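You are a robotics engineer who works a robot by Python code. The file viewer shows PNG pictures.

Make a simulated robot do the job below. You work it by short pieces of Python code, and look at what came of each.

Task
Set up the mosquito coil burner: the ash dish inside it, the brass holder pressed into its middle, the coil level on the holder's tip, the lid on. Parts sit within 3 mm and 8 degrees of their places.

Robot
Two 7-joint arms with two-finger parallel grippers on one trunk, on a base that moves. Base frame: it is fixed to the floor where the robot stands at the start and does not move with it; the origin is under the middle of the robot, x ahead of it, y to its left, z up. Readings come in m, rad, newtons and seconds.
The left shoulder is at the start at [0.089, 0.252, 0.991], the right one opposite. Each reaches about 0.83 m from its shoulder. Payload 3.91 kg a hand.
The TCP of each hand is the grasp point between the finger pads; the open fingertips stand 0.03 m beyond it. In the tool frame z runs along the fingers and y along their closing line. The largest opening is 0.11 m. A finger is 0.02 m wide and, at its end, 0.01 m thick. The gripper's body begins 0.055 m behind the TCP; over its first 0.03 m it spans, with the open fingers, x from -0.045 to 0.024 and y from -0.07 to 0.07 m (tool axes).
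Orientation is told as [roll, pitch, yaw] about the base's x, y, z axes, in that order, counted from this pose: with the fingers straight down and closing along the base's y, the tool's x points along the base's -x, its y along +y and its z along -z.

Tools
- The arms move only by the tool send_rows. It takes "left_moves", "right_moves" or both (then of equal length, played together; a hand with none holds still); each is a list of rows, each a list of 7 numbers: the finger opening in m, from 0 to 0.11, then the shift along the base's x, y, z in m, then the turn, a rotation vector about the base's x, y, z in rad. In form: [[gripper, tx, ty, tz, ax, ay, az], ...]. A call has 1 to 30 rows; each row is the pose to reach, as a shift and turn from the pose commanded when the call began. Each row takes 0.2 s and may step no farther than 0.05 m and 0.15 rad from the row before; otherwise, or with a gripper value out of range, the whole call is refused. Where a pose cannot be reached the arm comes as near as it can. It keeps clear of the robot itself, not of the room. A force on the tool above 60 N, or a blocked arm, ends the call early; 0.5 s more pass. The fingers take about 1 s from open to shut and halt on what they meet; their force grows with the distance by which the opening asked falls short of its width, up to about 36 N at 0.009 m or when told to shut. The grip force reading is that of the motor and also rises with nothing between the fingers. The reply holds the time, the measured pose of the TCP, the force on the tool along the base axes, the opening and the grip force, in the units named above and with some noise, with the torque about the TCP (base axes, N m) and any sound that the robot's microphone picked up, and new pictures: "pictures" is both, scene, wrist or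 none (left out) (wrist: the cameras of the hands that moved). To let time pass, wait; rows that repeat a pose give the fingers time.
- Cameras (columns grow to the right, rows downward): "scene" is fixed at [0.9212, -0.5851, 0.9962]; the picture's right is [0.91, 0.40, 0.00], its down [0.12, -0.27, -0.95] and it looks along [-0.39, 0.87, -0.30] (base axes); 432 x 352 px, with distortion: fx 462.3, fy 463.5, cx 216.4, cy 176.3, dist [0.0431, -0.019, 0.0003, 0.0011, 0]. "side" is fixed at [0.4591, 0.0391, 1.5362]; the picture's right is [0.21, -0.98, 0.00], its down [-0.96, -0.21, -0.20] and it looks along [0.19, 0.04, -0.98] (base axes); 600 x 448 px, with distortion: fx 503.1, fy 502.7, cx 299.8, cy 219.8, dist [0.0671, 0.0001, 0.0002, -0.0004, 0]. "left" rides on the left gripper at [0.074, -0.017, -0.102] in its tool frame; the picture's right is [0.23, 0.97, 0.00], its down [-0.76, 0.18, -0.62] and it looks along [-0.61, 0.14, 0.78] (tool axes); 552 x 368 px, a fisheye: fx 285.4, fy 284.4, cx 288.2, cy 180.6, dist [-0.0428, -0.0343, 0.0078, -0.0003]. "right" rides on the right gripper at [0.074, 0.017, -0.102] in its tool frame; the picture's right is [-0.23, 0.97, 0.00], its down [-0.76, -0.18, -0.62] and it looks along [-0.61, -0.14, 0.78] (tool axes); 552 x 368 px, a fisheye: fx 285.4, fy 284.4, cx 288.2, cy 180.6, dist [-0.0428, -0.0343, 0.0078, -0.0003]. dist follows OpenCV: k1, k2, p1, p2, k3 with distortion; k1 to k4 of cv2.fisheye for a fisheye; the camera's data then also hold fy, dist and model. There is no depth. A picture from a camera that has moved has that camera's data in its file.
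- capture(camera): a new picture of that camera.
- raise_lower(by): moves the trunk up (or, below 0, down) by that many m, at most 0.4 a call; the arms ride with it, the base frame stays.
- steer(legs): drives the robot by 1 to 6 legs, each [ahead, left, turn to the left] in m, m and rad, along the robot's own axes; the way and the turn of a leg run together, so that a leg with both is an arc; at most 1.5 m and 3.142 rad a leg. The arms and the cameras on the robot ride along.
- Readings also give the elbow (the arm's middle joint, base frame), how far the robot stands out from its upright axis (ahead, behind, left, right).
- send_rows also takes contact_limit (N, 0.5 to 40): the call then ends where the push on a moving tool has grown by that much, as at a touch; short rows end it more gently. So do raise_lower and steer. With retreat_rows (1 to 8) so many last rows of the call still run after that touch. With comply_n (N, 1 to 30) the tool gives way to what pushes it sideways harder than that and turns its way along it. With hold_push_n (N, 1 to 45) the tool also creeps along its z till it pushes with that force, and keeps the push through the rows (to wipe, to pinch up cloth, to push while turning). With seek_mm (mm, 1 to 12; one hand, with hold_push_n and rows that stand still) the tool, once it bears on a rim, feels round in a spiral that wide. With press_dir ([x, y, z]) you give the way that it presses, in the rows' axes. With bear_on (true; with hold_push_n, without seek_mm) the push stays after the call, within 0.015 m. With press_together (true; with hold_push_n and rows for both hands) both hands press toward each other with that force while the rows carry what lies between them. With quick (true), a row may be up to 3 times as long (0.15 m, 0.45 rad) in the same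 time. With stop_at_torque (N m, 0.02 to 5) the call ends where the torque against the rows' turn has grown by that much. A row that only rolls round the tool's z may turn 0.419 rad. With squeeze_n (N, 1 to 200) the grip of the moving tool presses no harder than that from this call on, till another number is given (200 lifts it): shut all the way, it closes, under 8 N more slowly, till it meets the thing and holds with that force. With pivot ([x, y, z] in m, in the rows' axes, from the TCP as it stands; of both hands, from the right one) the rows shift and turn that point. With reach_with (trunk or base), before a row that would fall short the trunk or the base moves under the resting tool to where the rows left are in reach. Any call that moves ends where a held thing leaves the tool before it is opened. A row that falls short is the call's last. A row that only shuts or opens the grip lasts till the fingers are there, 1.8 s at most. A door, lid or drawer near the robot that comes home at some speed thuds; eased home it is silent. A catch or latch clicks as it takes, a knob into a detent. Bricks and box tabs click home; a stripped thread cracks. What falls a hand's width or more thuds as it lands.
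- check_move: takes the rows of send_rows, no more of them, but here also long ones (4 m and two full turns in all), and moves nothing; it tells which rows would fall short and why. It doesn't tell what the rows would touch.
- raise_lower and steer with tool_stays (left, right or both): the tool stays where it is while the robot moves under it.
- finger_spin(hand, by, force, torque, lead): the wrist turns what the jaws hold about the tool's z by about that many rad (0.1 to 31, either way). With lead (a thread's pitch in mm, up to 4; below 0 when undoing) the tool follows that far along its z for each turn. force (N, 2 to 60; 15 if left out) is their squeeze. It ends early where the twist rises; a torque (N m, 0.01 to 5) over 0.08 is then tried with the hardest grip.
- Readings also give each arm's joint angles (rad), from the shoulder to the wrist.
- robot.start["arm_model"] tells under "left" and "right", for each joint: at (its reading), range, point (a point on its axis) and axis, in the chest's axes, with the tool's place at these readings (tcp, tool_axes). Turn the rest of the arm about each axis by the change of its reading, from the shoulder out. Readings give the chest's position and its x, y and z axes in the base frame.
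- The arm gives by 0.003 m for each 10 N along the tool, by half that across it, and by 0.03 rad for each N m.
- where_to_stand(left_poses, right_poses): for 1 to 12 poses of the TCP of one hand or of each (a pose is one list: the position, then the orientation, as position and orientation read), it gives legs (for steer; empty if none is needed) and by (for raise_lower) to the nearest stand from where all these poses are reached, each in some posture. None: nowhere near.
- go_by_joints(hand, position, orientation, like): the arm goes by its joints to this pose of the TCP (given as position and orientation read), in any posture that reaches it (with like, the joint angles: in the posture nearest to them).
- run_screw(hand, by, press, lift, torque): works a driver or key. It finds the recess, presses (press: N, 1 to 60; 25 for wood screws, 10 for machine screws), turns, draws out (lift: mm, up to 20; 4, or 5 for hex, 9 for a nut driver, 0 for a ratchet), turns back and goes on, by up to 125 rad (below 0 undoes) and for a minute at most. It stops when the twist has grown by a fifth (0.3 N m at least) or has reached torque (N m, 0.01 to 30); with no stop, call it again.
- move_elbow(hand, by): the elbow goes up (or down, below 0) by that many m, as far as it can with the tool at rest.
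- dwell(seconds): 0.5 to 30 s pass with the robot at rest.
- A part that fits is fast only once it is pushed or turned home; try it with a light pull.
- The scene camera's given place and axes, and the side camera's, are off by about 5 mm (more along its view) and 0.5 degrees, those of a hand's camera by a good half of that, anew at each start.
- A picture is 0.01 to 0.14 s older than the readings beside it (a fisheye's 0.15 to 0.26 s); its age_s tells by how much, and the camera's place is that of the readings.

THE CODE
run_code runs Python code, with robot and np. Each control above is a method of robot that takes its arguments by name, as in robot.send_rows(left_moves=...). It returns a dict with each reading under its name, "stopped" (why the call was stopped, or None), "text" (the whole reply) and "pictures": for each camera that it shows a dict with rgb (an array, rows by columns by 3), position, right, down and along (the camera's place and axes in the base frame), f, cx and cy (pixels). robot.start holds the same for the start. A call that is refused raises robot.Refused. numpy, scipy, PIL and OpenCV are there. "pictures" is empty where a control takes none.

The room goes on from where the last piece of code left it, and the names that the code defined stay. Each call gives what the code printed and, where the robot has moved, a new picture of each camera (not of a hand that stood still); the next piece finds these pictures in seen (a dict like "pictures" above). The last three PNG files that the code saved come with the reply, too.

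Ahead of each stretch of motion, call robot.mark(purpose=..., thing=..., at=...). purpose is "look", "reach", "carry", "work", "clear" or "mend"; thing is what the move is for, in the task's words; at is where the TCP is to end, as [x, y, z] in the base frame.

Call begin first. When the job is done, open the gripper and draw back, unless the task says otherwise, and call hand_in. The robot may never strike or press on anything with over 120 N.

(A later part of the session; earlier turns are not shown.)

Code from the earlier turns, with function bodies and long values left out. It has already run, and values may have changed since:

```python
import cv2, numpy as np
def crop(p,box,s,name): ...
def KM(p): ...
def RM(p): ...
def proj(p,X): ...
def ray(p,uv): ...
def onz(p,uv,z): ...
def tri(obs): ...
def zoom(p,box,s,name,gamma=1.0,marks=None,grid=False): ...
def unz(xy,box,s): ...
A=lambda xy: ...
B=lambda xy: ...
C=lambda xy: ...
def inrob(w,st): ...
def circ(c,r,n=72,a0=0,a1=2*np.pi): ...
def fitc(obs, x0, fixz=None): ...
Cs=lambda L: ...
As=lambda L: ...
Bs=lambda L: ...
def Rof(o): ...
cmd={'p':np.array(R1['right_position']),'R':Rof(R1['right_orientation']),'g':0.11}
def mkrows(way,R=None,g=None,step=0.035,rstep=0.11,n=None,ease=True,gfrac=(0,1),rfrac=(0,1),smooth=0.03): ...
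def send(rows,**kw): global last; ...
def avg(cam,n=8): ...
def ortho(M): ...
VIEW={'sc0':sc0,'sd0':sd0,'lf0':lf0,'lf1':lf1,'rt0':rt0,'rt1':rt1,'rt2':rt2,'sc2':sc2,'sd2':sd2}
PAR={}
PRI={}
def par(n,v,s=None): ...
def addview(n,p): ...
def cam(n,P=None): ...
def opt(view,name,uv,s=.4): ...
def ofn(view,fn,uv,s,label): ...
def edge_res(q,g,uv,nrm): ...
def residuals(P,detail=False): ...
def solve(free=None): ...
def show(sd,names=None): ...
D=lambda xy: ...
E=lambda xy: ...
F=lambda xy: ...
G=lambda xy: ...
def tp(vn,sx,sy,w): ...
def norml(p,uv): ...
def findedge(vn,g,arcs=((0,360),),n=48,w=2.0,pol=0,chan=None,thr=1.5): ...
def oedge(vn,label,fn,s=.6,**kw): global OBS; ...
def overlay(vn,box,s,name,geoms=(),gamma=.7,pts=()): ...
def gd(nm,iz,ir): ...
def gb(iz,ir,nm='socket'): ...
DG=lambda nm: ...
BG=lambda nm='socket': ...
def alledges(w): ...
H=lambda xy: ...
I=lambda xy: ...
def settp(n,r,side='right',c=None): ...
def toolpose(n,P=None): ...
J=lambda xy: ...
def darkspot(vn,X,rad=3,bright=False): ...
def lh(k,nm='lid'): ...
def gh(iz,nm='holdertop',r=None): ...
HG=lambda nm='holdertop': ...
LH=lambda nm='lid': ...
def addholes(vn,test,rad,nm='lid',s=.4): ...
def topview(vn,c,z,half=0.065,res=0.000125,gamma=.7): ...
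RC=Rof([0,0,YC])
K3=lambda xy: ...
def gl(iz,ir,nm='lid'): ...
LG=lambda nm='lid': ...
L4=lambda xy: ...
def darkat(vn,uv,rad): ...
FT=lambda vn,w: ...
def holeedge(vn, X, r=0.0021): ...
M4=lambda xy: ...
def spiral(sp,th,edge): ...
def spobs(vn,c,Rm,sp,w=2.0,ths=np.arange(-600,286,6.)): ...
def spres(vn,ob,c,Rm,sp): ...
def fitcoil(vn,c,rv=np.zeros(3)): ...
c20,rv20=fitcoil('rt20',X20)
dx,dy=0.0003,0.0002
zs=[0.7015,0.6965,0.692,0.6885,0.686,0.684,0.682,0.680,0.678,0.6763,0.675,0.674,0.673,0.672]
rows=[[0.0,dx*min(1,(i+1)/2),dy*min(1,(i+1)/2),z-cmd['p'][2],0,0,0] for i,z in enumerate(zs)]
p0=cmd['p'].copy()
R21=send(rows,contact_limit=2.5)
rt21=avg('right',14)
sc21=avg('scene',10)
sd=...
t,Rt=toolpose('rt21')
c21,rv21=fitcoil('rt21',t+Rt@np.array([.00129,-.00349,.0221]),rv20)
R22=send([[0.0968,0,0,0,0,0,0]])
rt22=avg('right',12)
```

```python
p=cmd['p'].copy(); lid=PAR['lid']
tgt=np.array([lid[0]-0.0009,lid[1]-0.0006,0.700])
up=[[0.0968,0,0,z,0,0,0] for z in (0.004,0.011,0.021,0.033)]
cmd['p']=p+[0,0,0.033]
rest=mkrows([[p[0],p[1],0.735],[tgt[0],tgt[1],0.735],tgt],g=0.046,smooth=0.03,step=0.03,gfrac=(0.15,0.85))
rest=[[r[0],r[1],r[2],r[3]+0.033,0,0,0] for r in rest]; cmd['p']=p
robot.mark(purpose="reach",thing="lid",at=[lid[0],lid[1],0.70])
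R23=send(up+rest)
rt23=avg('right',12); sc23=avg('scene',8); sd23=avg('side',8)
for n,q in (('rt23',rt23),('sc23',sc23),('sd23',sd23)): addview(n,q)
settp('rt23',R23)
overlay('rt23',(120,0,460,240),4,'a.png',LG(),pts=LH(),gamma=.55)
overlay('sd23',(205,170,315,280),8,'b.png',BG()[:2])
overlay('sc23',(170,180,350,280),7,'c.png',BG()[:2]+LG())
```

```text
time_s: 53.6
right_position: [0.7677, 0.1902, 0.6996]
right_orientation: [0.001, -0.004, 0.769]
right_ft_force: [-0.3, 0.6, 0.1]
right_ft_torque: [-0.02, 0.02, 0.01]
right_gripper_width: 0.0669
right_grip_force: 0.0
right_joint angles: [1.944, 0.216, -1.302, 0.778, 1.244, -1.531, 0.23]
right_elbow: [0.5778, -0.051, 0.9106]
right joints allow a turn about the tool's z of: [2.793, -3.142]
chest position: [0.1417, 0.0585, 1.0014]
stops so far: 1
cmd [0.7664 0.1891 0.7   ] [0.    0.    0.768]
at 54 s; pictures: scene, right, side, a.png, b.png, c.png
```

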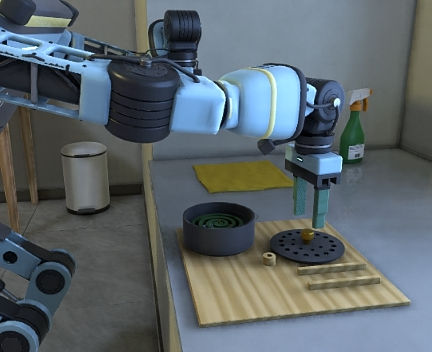

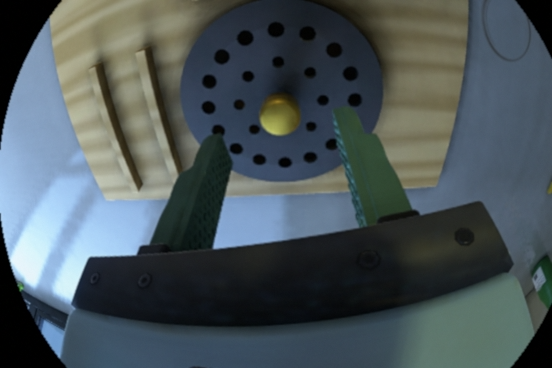

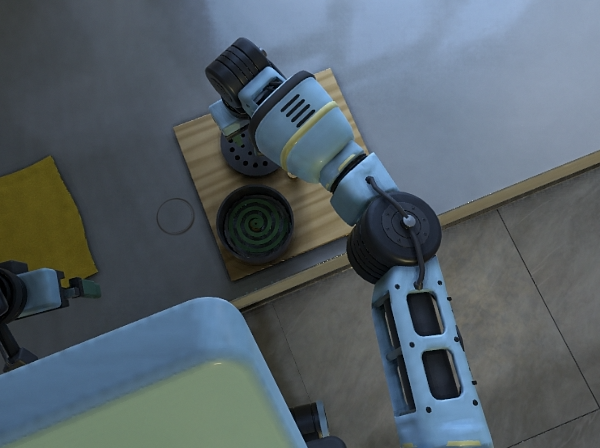

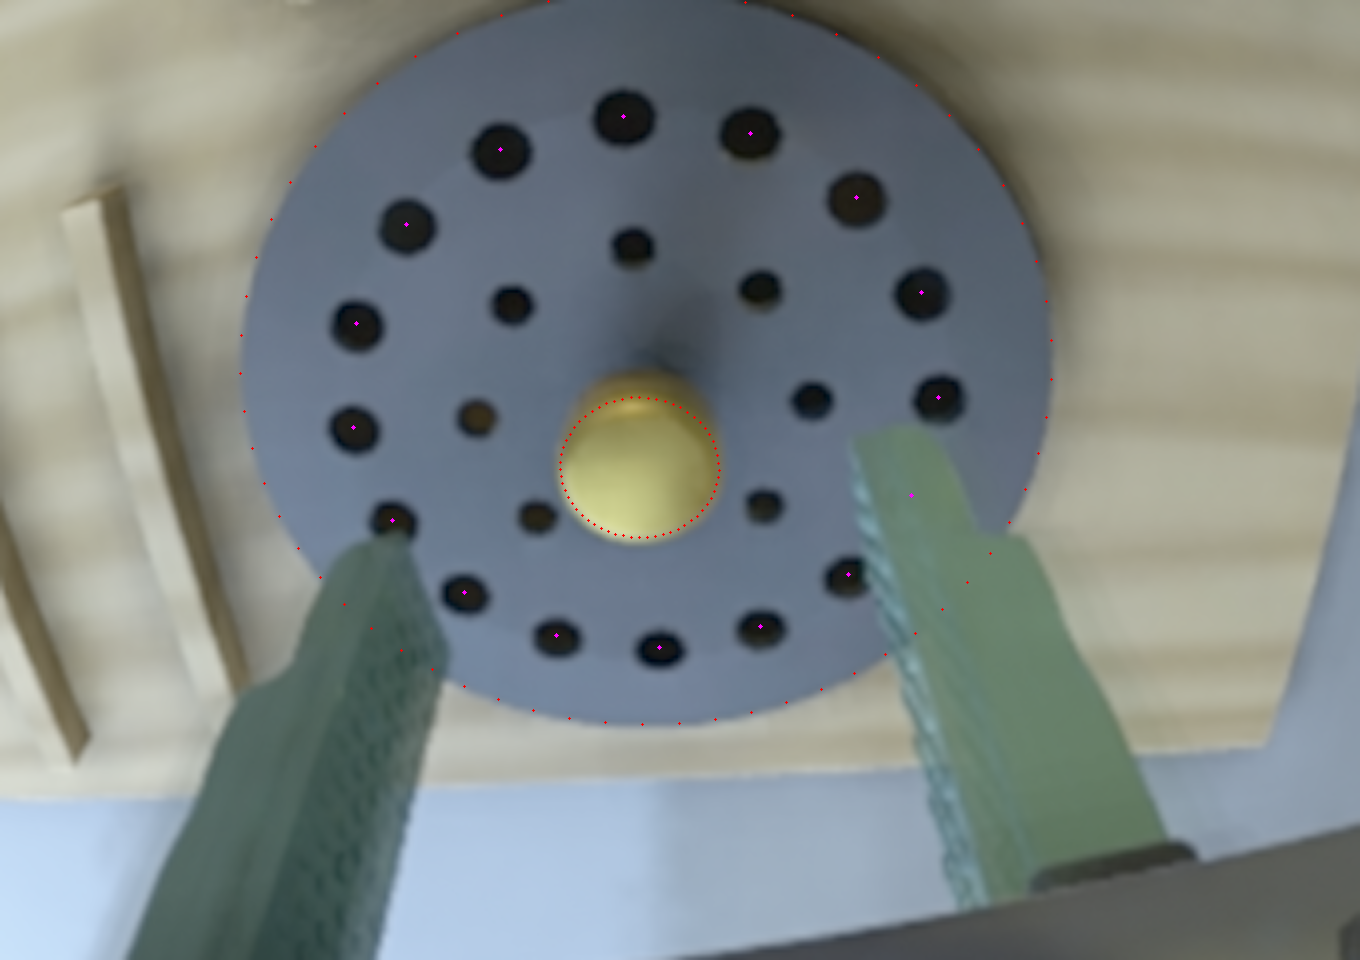

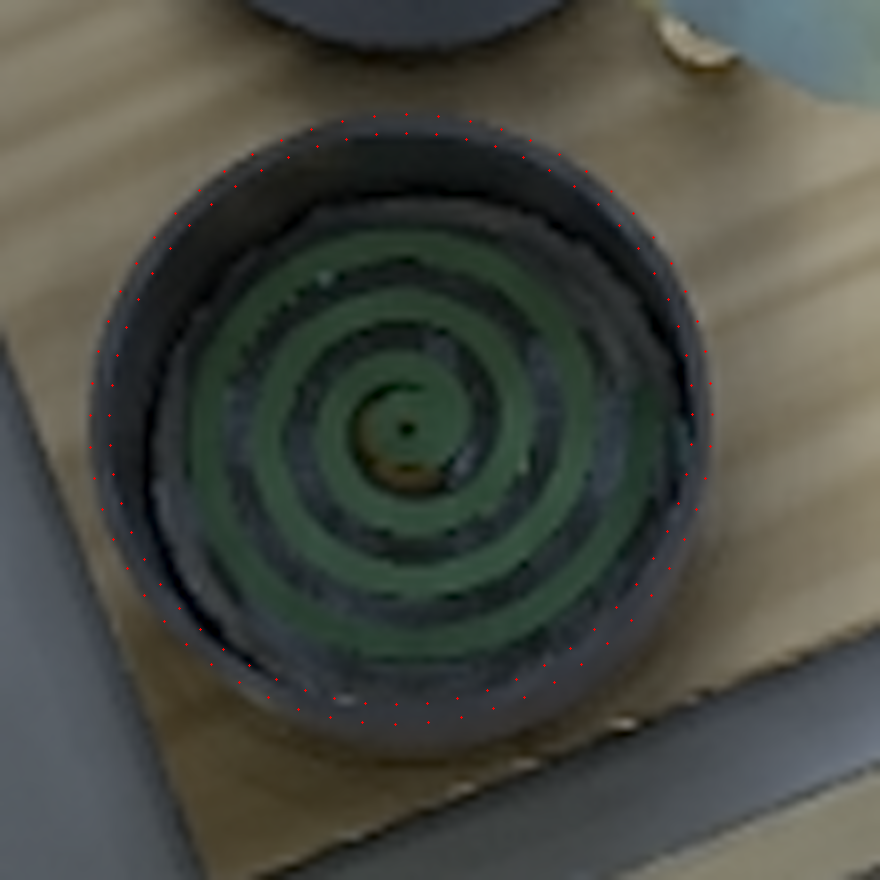

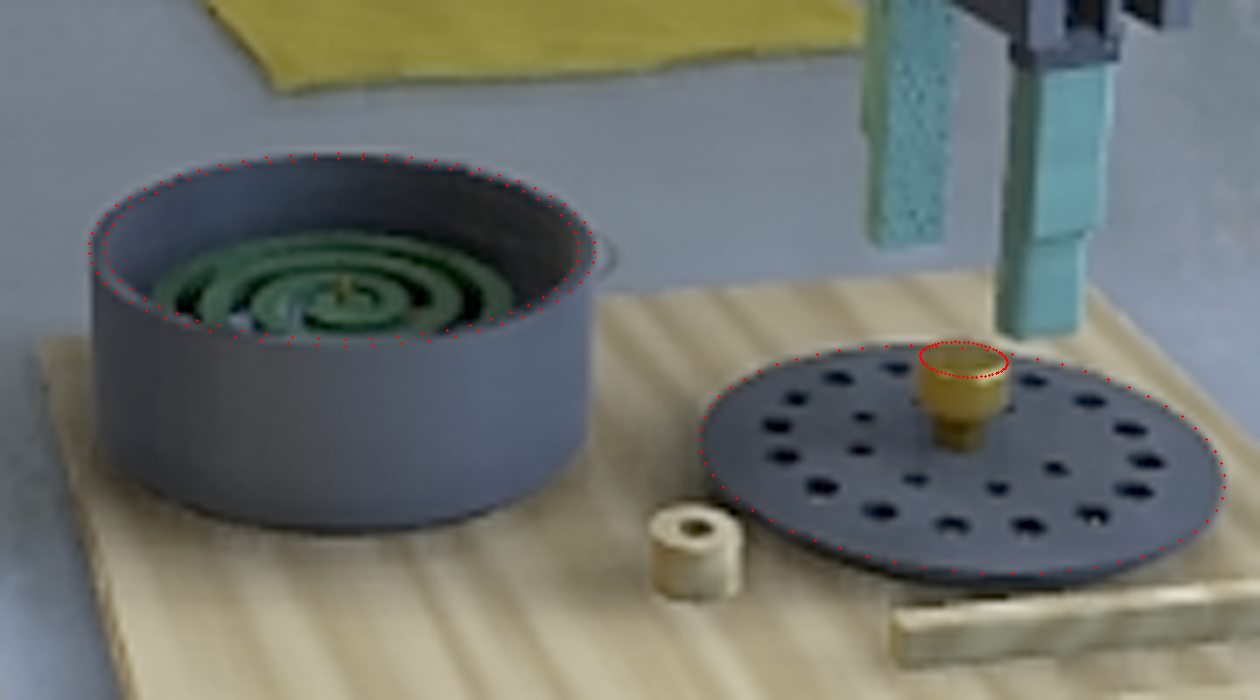

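```python
tgt=np.array([cmd['p'][0]-0.0002,cmd['p'][1]-0.0003,0.6635])
robot.mark(purpose="reach",thing="lid",at=[lid[0],lid[1],0.6635])
R24=send(mkrows([tgt],g=0.038,n=5),squeeze_n=25)
rt24=avg('right',10); sc24=avg('scene',6)
for n,q in (('rt24',rt24),('sc24',sc24)): addview(n,q)
settp('rt24',R24)
overlay('rt24',(120,0,460,240),4,'a.png',LG(),pts=LH(),gamma=.55)
overlay('sc24',(260,195,360,275),10,'b.png',LG())
```

```text
time_s: 56.1
right_position: [0.7668, 0.1889, 0.6633]
right_orientation: [0.001, -0.002, 0.769]
right_ft_force: [-0.2, 0.6, -0.1]
right_ft_torque: [0.01, -0.02, -0.02]
right_gripper_width: 0.0381
right_grip_force: 0.1
right_joint angles: [1.894, 0.187, -1.304, 0.707, 1.218, -1.468, 0.195]
right_elbow: [0.5702, -0.0434, 0.8967]
right joints allow a turn about the tool's z of: [2.793, -3.142]
chest position: [0.1417, 0.0584, 1.0014]
stops so far: 1
cmd [0.7662 0.1888 0.6635] [0.    0.    0.768]
at 56 s; pictures: scene, right, side, a.png, b.png
```

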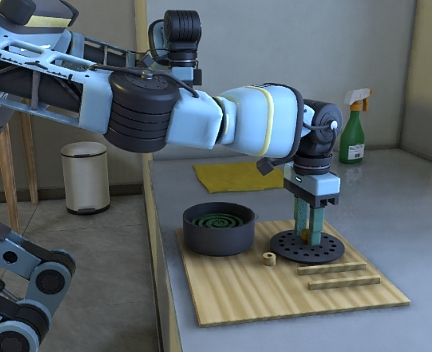

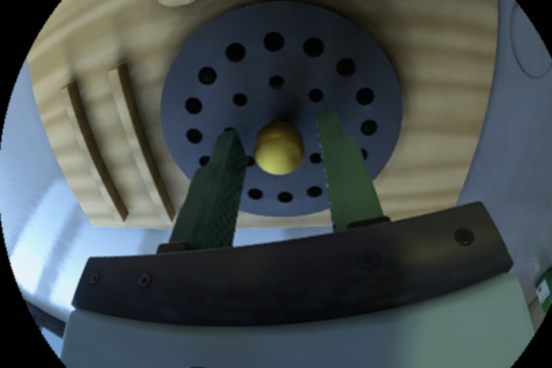

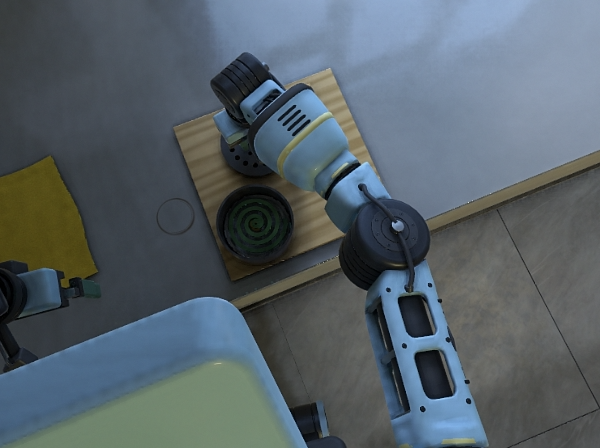

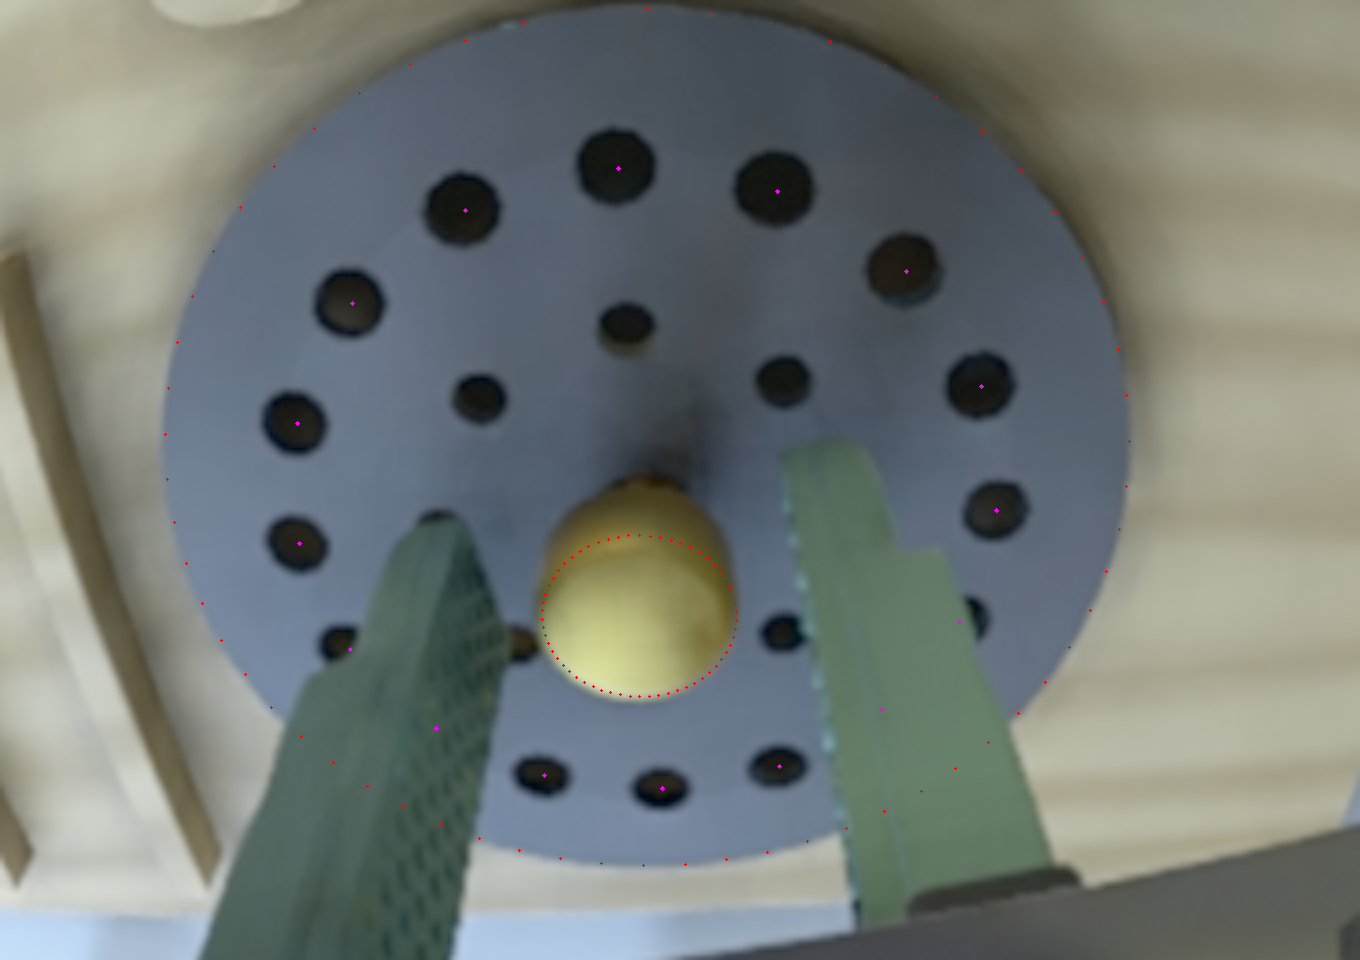

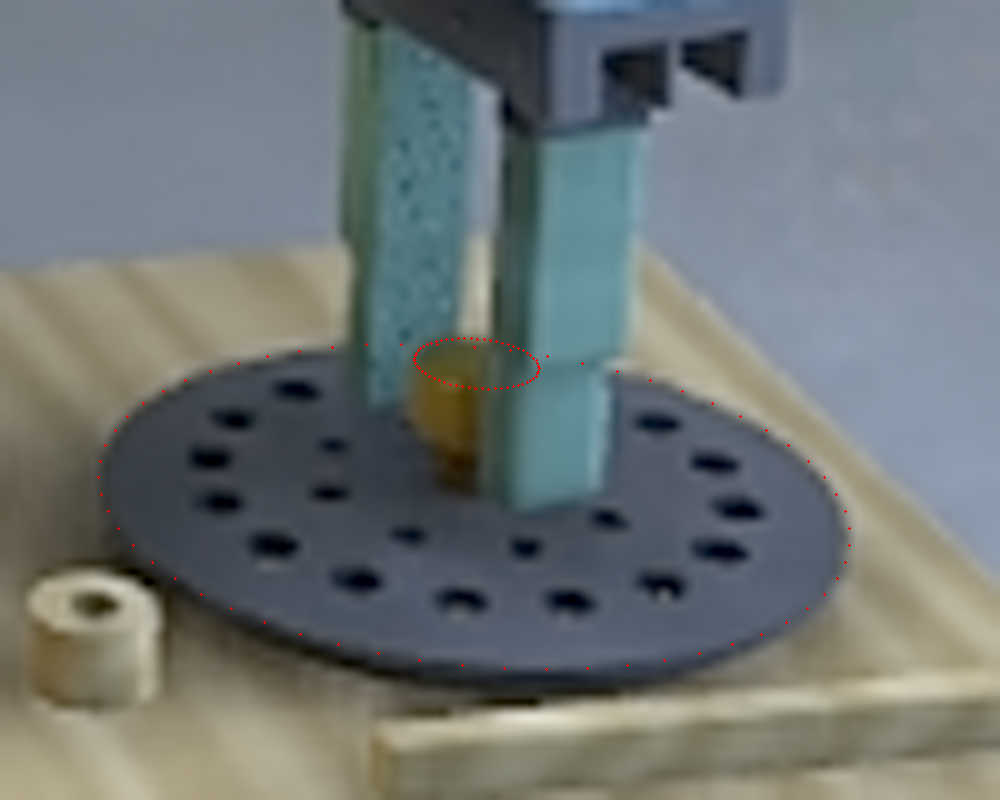

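```python
robot.mark(purpose="reach",thing="lid",at=R24['right_position'])
R25=send([[0.0,0,0,0,0,0,0]],squeeze_n=200)
if 0.018<R25['right_gripper_width']<0.027:
    tgt=[0.6056,0.1500,0.729]
    robot.mark(purpose="carry",thing="lid",at=[0.6063,0.1503,0.729])
    p=cmd['p']
    R26=send(mkrows([[p[0],p[1],0.748],[tgt[0],tgt[1],0.748],tgt],smooth=0.03,step=0.025))
    rt26=avg('right',12); sc26=avg('scene',10); sd26=avg('side',8)
    for n,q in (('rt26',rt26),('sc26',sc26),('sd26',sd26)): addview(n,q)
    settp('rt26',R26)
    t24,Rt24=toolpose('rt24'); t,Rt=toolpose('rt26')
    X=t+Rt@(Rt24.T@(PAR['lid'][:3]-t24)); par('lid2',[*X,0,PAR['lid'][4]])
    overlay('rt26',(20,0,480,260),3,'a.png',LG('lid2')+BG()[:1],pts=LH('lid2'),gamma=.55)
    overlay('sc26',(170,165,270,260),10,'b.png',BG()[:1]+LG('lid2'))
```

```text
time_s: 56.8
right_position: [0.7668, 0.1889, 0.6633]
right_orientation: [0.001, -0.002, 0.769]
right_ft_force: [0.1, -0.4, -0.2]
right_mean force: [0.5, -0.01, 0.49]
right_ft_torque: [0.0, -0.02, 0.01]
right_gripper_width: 0.0233
right_grip_force: 36.5
right_joint angles: [1.894, 0.187, -1.304, 0.707, 1.218, -1.468, 0.195]
right_elbow: [0.5702, -0.0434, 0.8967]
right joints allow a turn about the tool's z of: [2.793, -3.142]
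chest position: [0.1417, 0.0584, 1.0014]
stops so far: 1
cmd [0.7662 0.1888 0.6635] [0.    0.    0.768]
time_s: 60.0
right_position: [0.6057, 0.1503, 0.7283]
right_orientation: [0.001, -0.002, 0.769]
right_ft_force: [0.2, 0.8, -3.6]
right_ft_torque: [-0.02, -0.03, -0.01]
right_gripper_width: 0.0231
right_grip_force: 36.1
right_joint angles: [1.84, 0.524, -1.3, 1.726, 1.271, -1.693, 0.84]
right_elbow: [0.5882, -0.159, 0.8886]
right joints allow a turn about the tool's z of: [2.269, -3.84]
chest position: [0.142, 0.0585, 1.0012]
stops so far: 1
cmd [0.6056 0.15   0.729 ] [0.    0.    0.768]
at 60 s; pictures: scene, right, side, a.png, b.png
```

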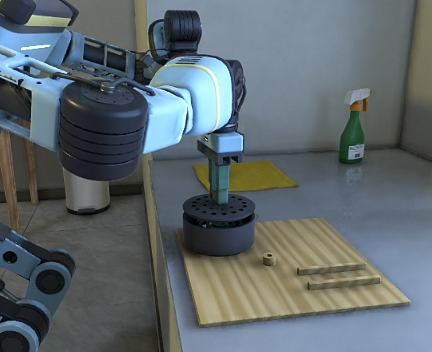

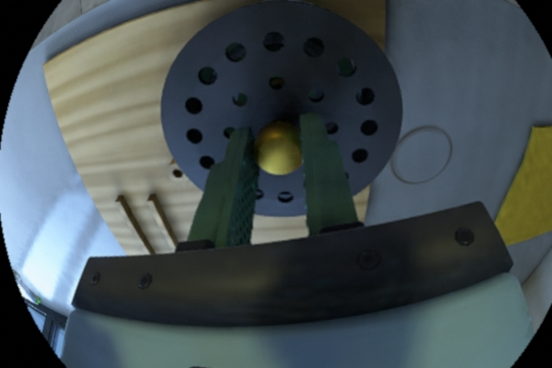

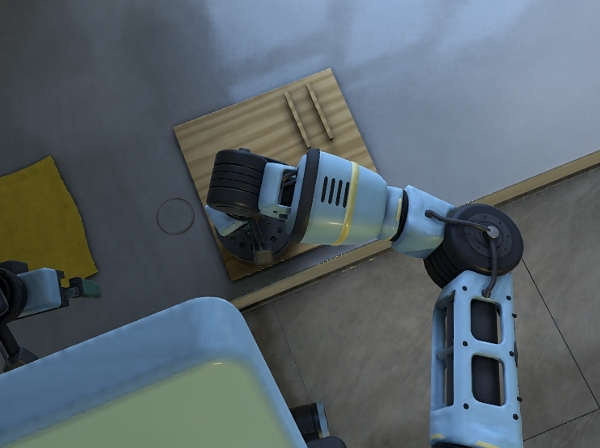

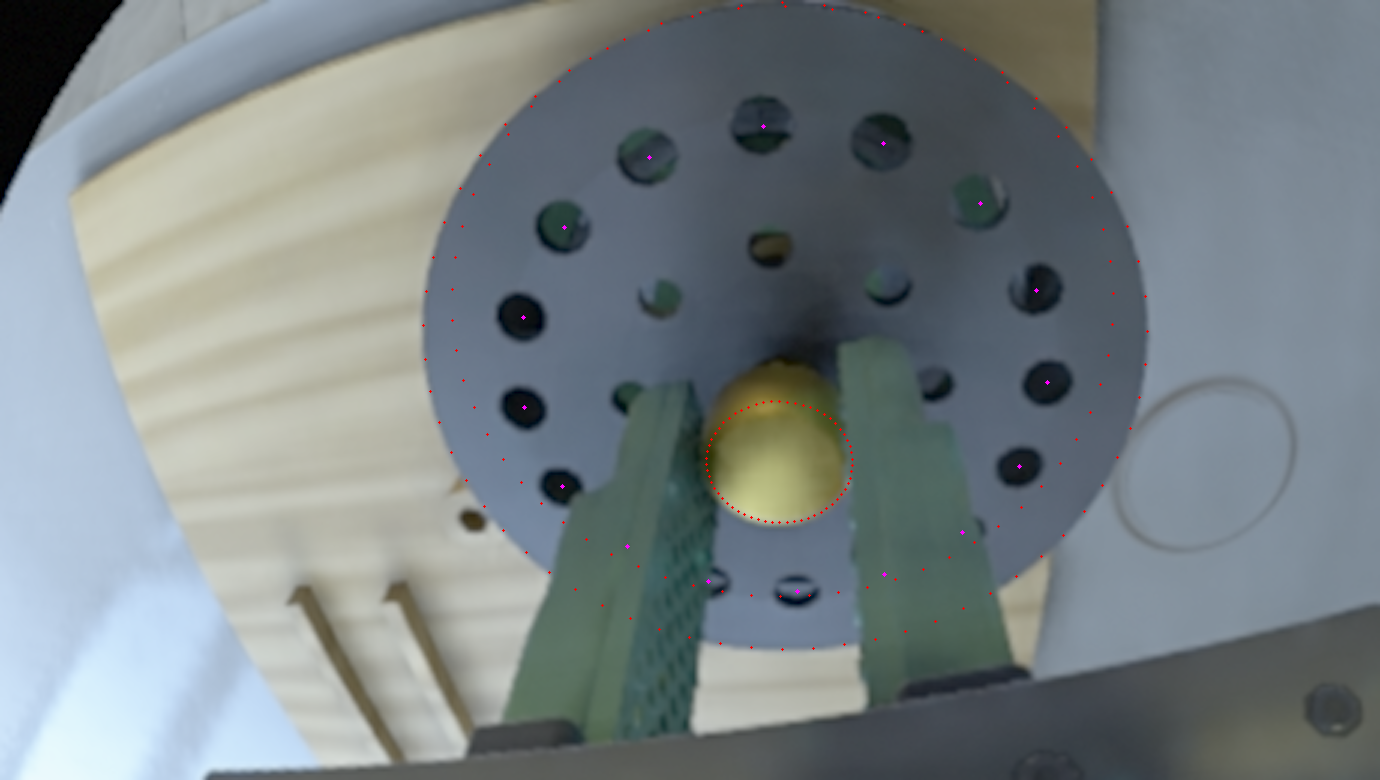

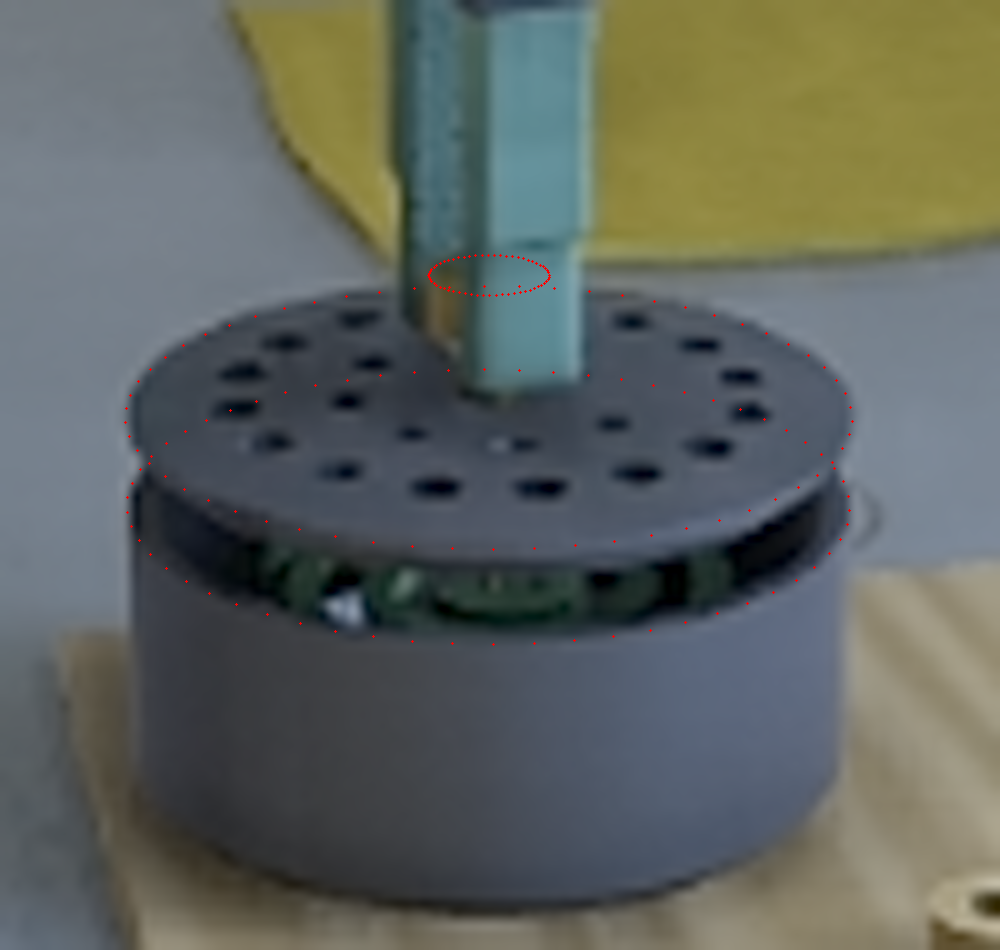

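```python
PRI['v_rt26']=(np.zeros(6),np.array([.0012,.0012,.001]+[.0015]*3))
addholes('rt26',lambda u:(u[0]<200 and u[1]>90 and u[1]<145) or (u[0]>355 and u[1]>110 and u[1]<165),11,'lid2')
oedge('rt26','lidedge',gl(0,1,'lid2'),arcs=((-80,200),),pol=1,w=2,thr=4)
oedge('rt26','lidedge2',gl(0,1,'lid2'),arcs=((245,300),),pol=1,w=2,thr=4)
addholes('sc26',lambda u:not(207<u[0]<231 and u[1]<205),3.2,'lid2',s=.5)
opt('rt26','cornerNR',unz((68,198),(20,0),3),1.5)
a=overlay('sd26',(205,190,305,280),9,None,LG('lid2'),pts=LH('lid2'),gamma=.55)
for k in range(16):
    uv=proj(cam('sd26'),lh(k,'lid2')(PAR))[0]; print(k,uv.round(1),end='; ')
sd=solve(['lid2','v_rt26']); print(); show(sd)
print('need',PAR['socket'][:2]-PAR['lid2'][:2])
overlay('sd26',(205,190,305,280),9,'a.png',LG('lid2'),pts=LH('lid2'),gamma=.55)
overlay('sc26',(170,175,270,240),11,'b.png',BG()[:1]+LG('lid2'),pts=LH('lid2'))
```

```text
0 [254.  192.1]; 1 [243.3 194. ]; 2 [234.1 199.7]; 3 [227.7 208.4]; 4 [225.1 218.9]; 5 [226.8 229.5]; 6 [232.5 238.6]; 7 [241.5 244.8]; 8 [252.3 247. ]; 9 [263.2 245. ]; 10 [272.5 239.1]; 11 [278.9 230.1]; 12 [281.2 219.6]; 13 [279.3 209.1]; 14 [273.5 200.2]; 15 [264.6 194.2]; 
v_rt26 [ 0.8  0.4 -0.  -0.2  0.6 -0.2] +- [0.5 0.9 0.5 1.4 1.4 1.5]
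lid2 [606.8 151.3 690.2   0.    9.8] +- [5.e-01 9.e-01 4.e-01 1.e+03 1.e-01]
need [-0.00035284 -0.00098772]
at 60 s; pictures: a.png, b.png
```

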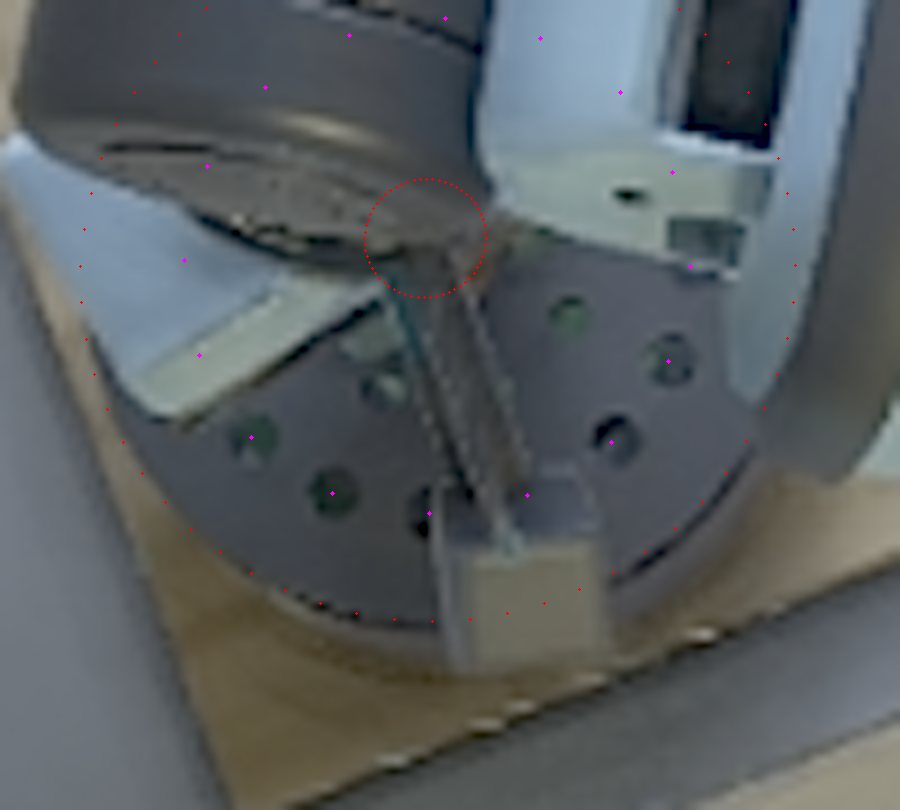

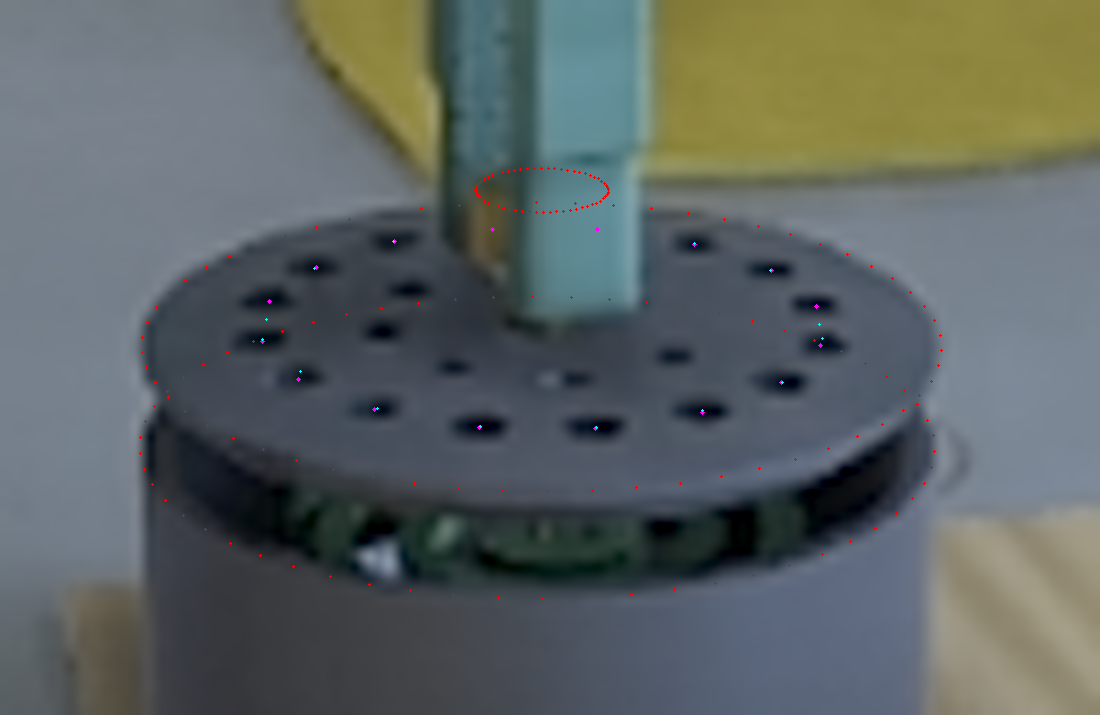

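```python
dx,dy=-0.0006,-0.0005
zs=[0.7265,0.7235,0.721,0.7185,0.716,0.714,0.712,0.710,0.708]
p0=cmd['p'].copy()
rows=[[0.0,dx,dy,z-p0[2],0,0,0] for z in zs]
robot.mark(purpose="carry",thing="lid",at=[0.6063,0.1503,0.714])
R27=send(rows,contact_limit=8)
rt27=avg('right',10); sc27=avg('scene',12); sd27=avg('side',8)
for n,q in (('rt27',rt27),('sc27',sc27),('sd27',sd27)): addview(n,q)
settp('rt27',R27)
par('lid3',[PAR['socket'][0],PAR['socket'][1],PAR['lid2'][2]+R27['right_position'][2]-R26['right_position'][2],0,PAR['lid'][4]]); print(PAR['lid3'])
overlay('sc27',(170,175,270,260),11,'b.png',BG()[:1]+LG('lid3'),pts=LH('lid3'))
zoom(sc27,(170,175,270,260),11,'c.png',.6)
```

```text
time_s: 62.4
right_position: [0.6066, 0.1502, 0.7136]
right_orientation: [0.001, -0.002, 0.769]
right_ft_force: [-0.5, -0.1, -2.4]
right_ft_torque: [0.02, 0.04, 0.06]
right_gripper_width: 0.0231
right_grip_force: 35.8
right_joint angles: [1.813, 0.52, -1.311, 1.714, 1.244, -1.67, 0.831]
right_elbow: [0.5874, -0.158, 0.8819]
right joints allow a turn about the tool's z of: [2.269, -3.84]
chest position: [0.1418, 0.0584, 1.0012]
stops so far: 1
stopped in row 9 (right hand): the force on the tool changed by as much as was asked; the commanded pose now lies on the row's line, as far along as the tool got
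cmd [0.6066 0.1502 0.7136] [ 0.001 -0.002  0.769]
[0.60648747 0.15034509 0.67553555 0.         0.00978688]
at 62 s; pictures: scene, right, side, b.png, c.png
```

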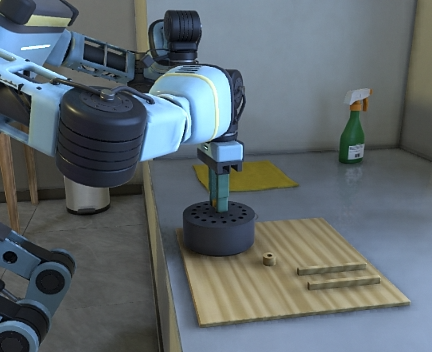

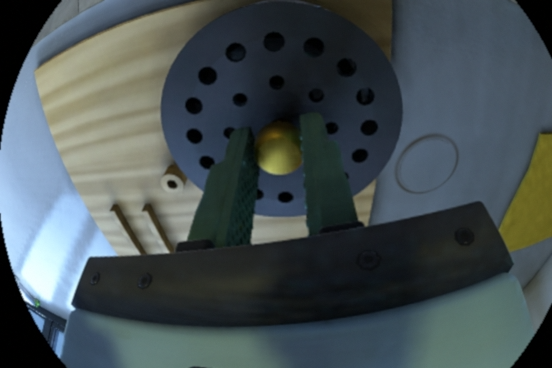

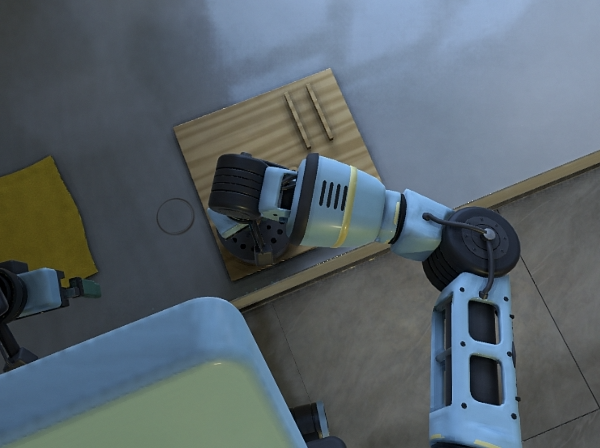

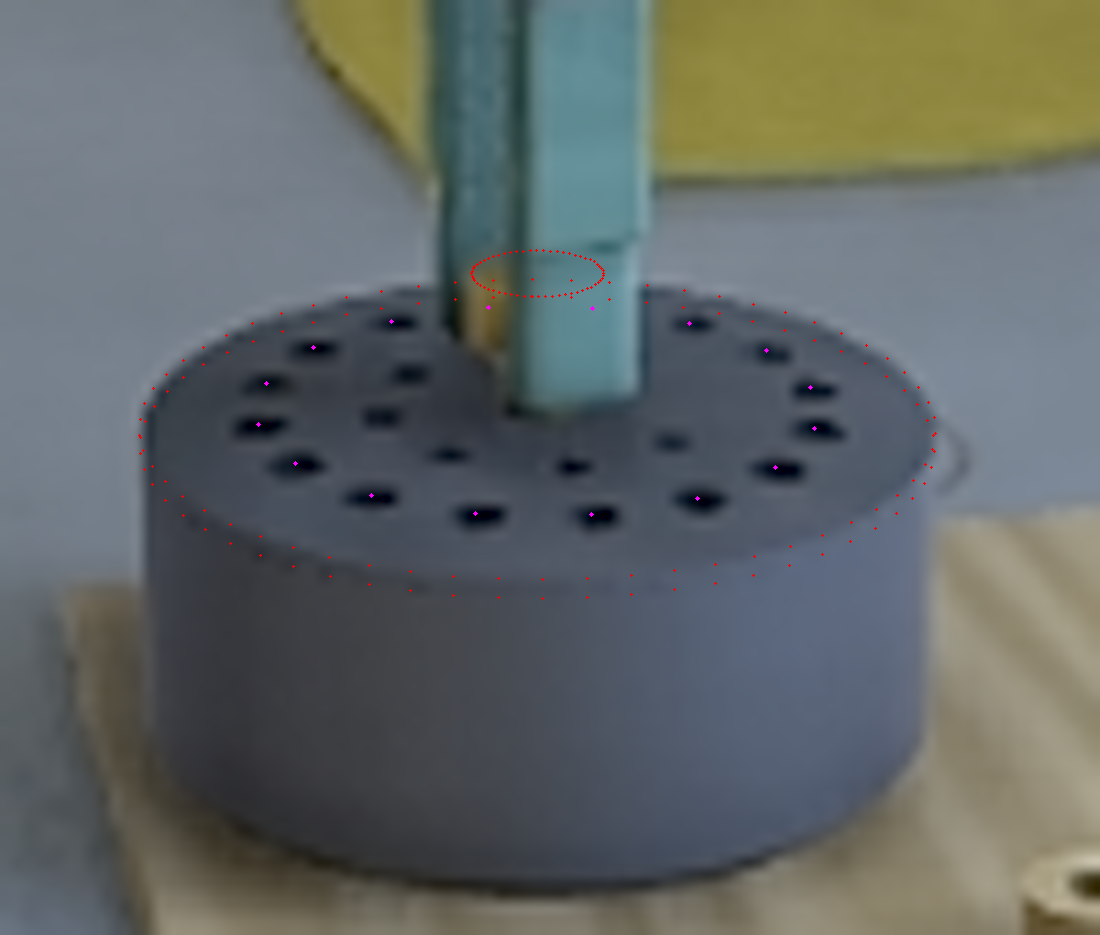

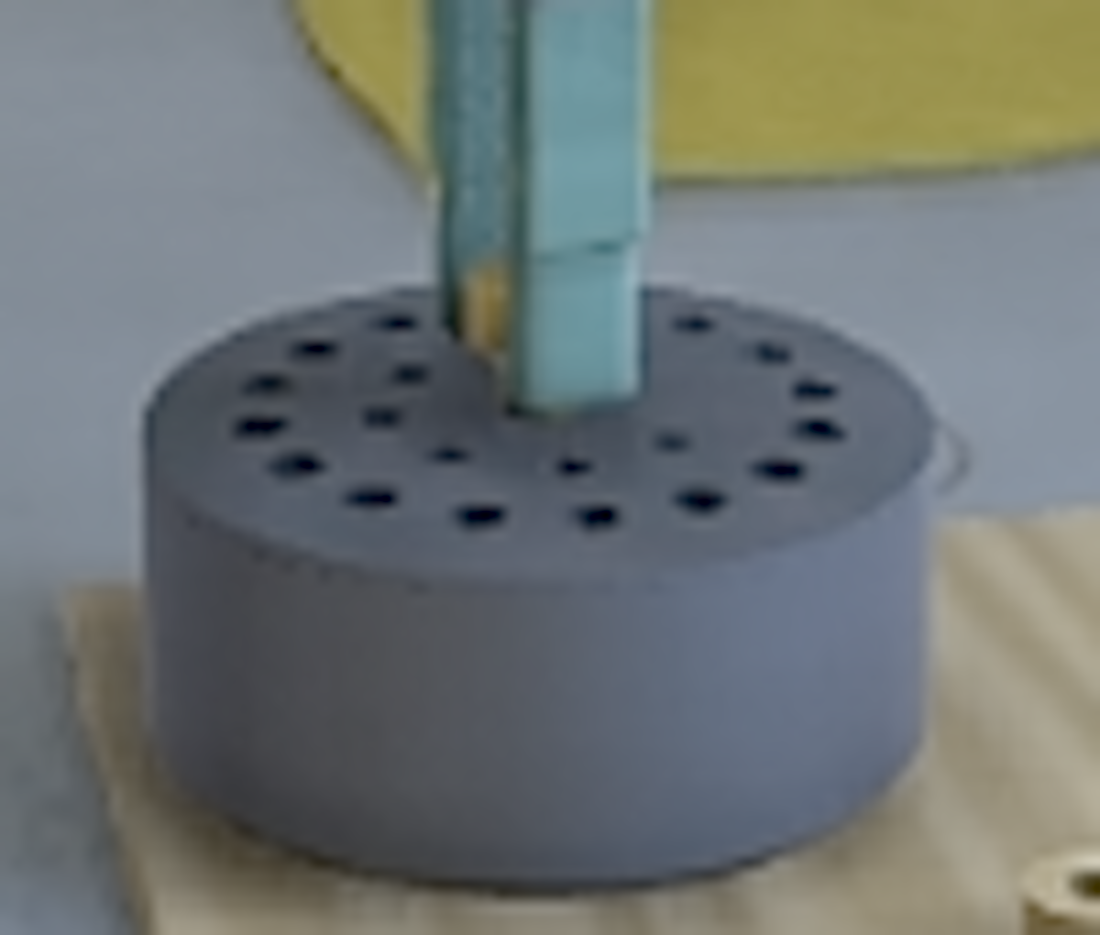

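```python
cmd['p']=np.array([p0[0]+dx,p0[1]+dy,0.7138]); cmd['R']=RC.copy()
tgt=[0.575,0.02,0.83]
robot.mark(purpose="clear",thing="lid",at=tgt)
p=cmd['p'].copy(); cmd['g']=0.05
rows=[[0.05,0,0,0,0,0,0]]+mkrows([[p[0],p[1],0.80],tgt],g=0.08,smooth=0.05,step=0.035)
print(robot.check_move(right_moves=rows)['text'])
R28=send(rows)
rt28=avg('right',10); sc28=avg('scene',12); sd28=avg('side',10)
for n,q in (('rt28',rt28),('sc28',sc28),('sd28',sd28)): addview(n,q)
settp('rt28',R28)
overlay('sc28',(170,175,270,260),11,'a.png',BG()[:1]+LG('lid3'),pts=LH('lid3'))
overlay('sd28',(205,170,315,280),8,'b.png',LG('lid3'),pts=LH('lid3'),gamma=.55)
overlay('rt28',(250,30,500,230),5,'c.png',LG('lid3'),pts=LH('lid3'),gamma=.55)
```

```text
every row is in reach
time_s: 65.6
right_position: [0.5752, 0.0199, 0.8298]
right_orientation: [0.002, 0.002, 0.767]
right_ft_force: [-0.6, 0.1, 1.0]
right_ft_torque: [-0.03, 0.0, 0.01]
right_gripper_width: 0.0799
right_grip_force: 0.1
right_joint angles: [1.953, 0.915, -1.176, 2.161, 1.552, -1.815, 0.911]
right_elbow: [0.5795, -0.2819, 0.9472]
right joints allow a turn about the tool's z of: [2.094, -3.84]
chest position: [0.1418, 0.0584, 1.001]
stops so far: 1
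cmd [0.575 0.02  0.83 ] [0.    0.    0.768]
at 66 s; pictures: scene, right, side, a.png, b.png, c.png
```

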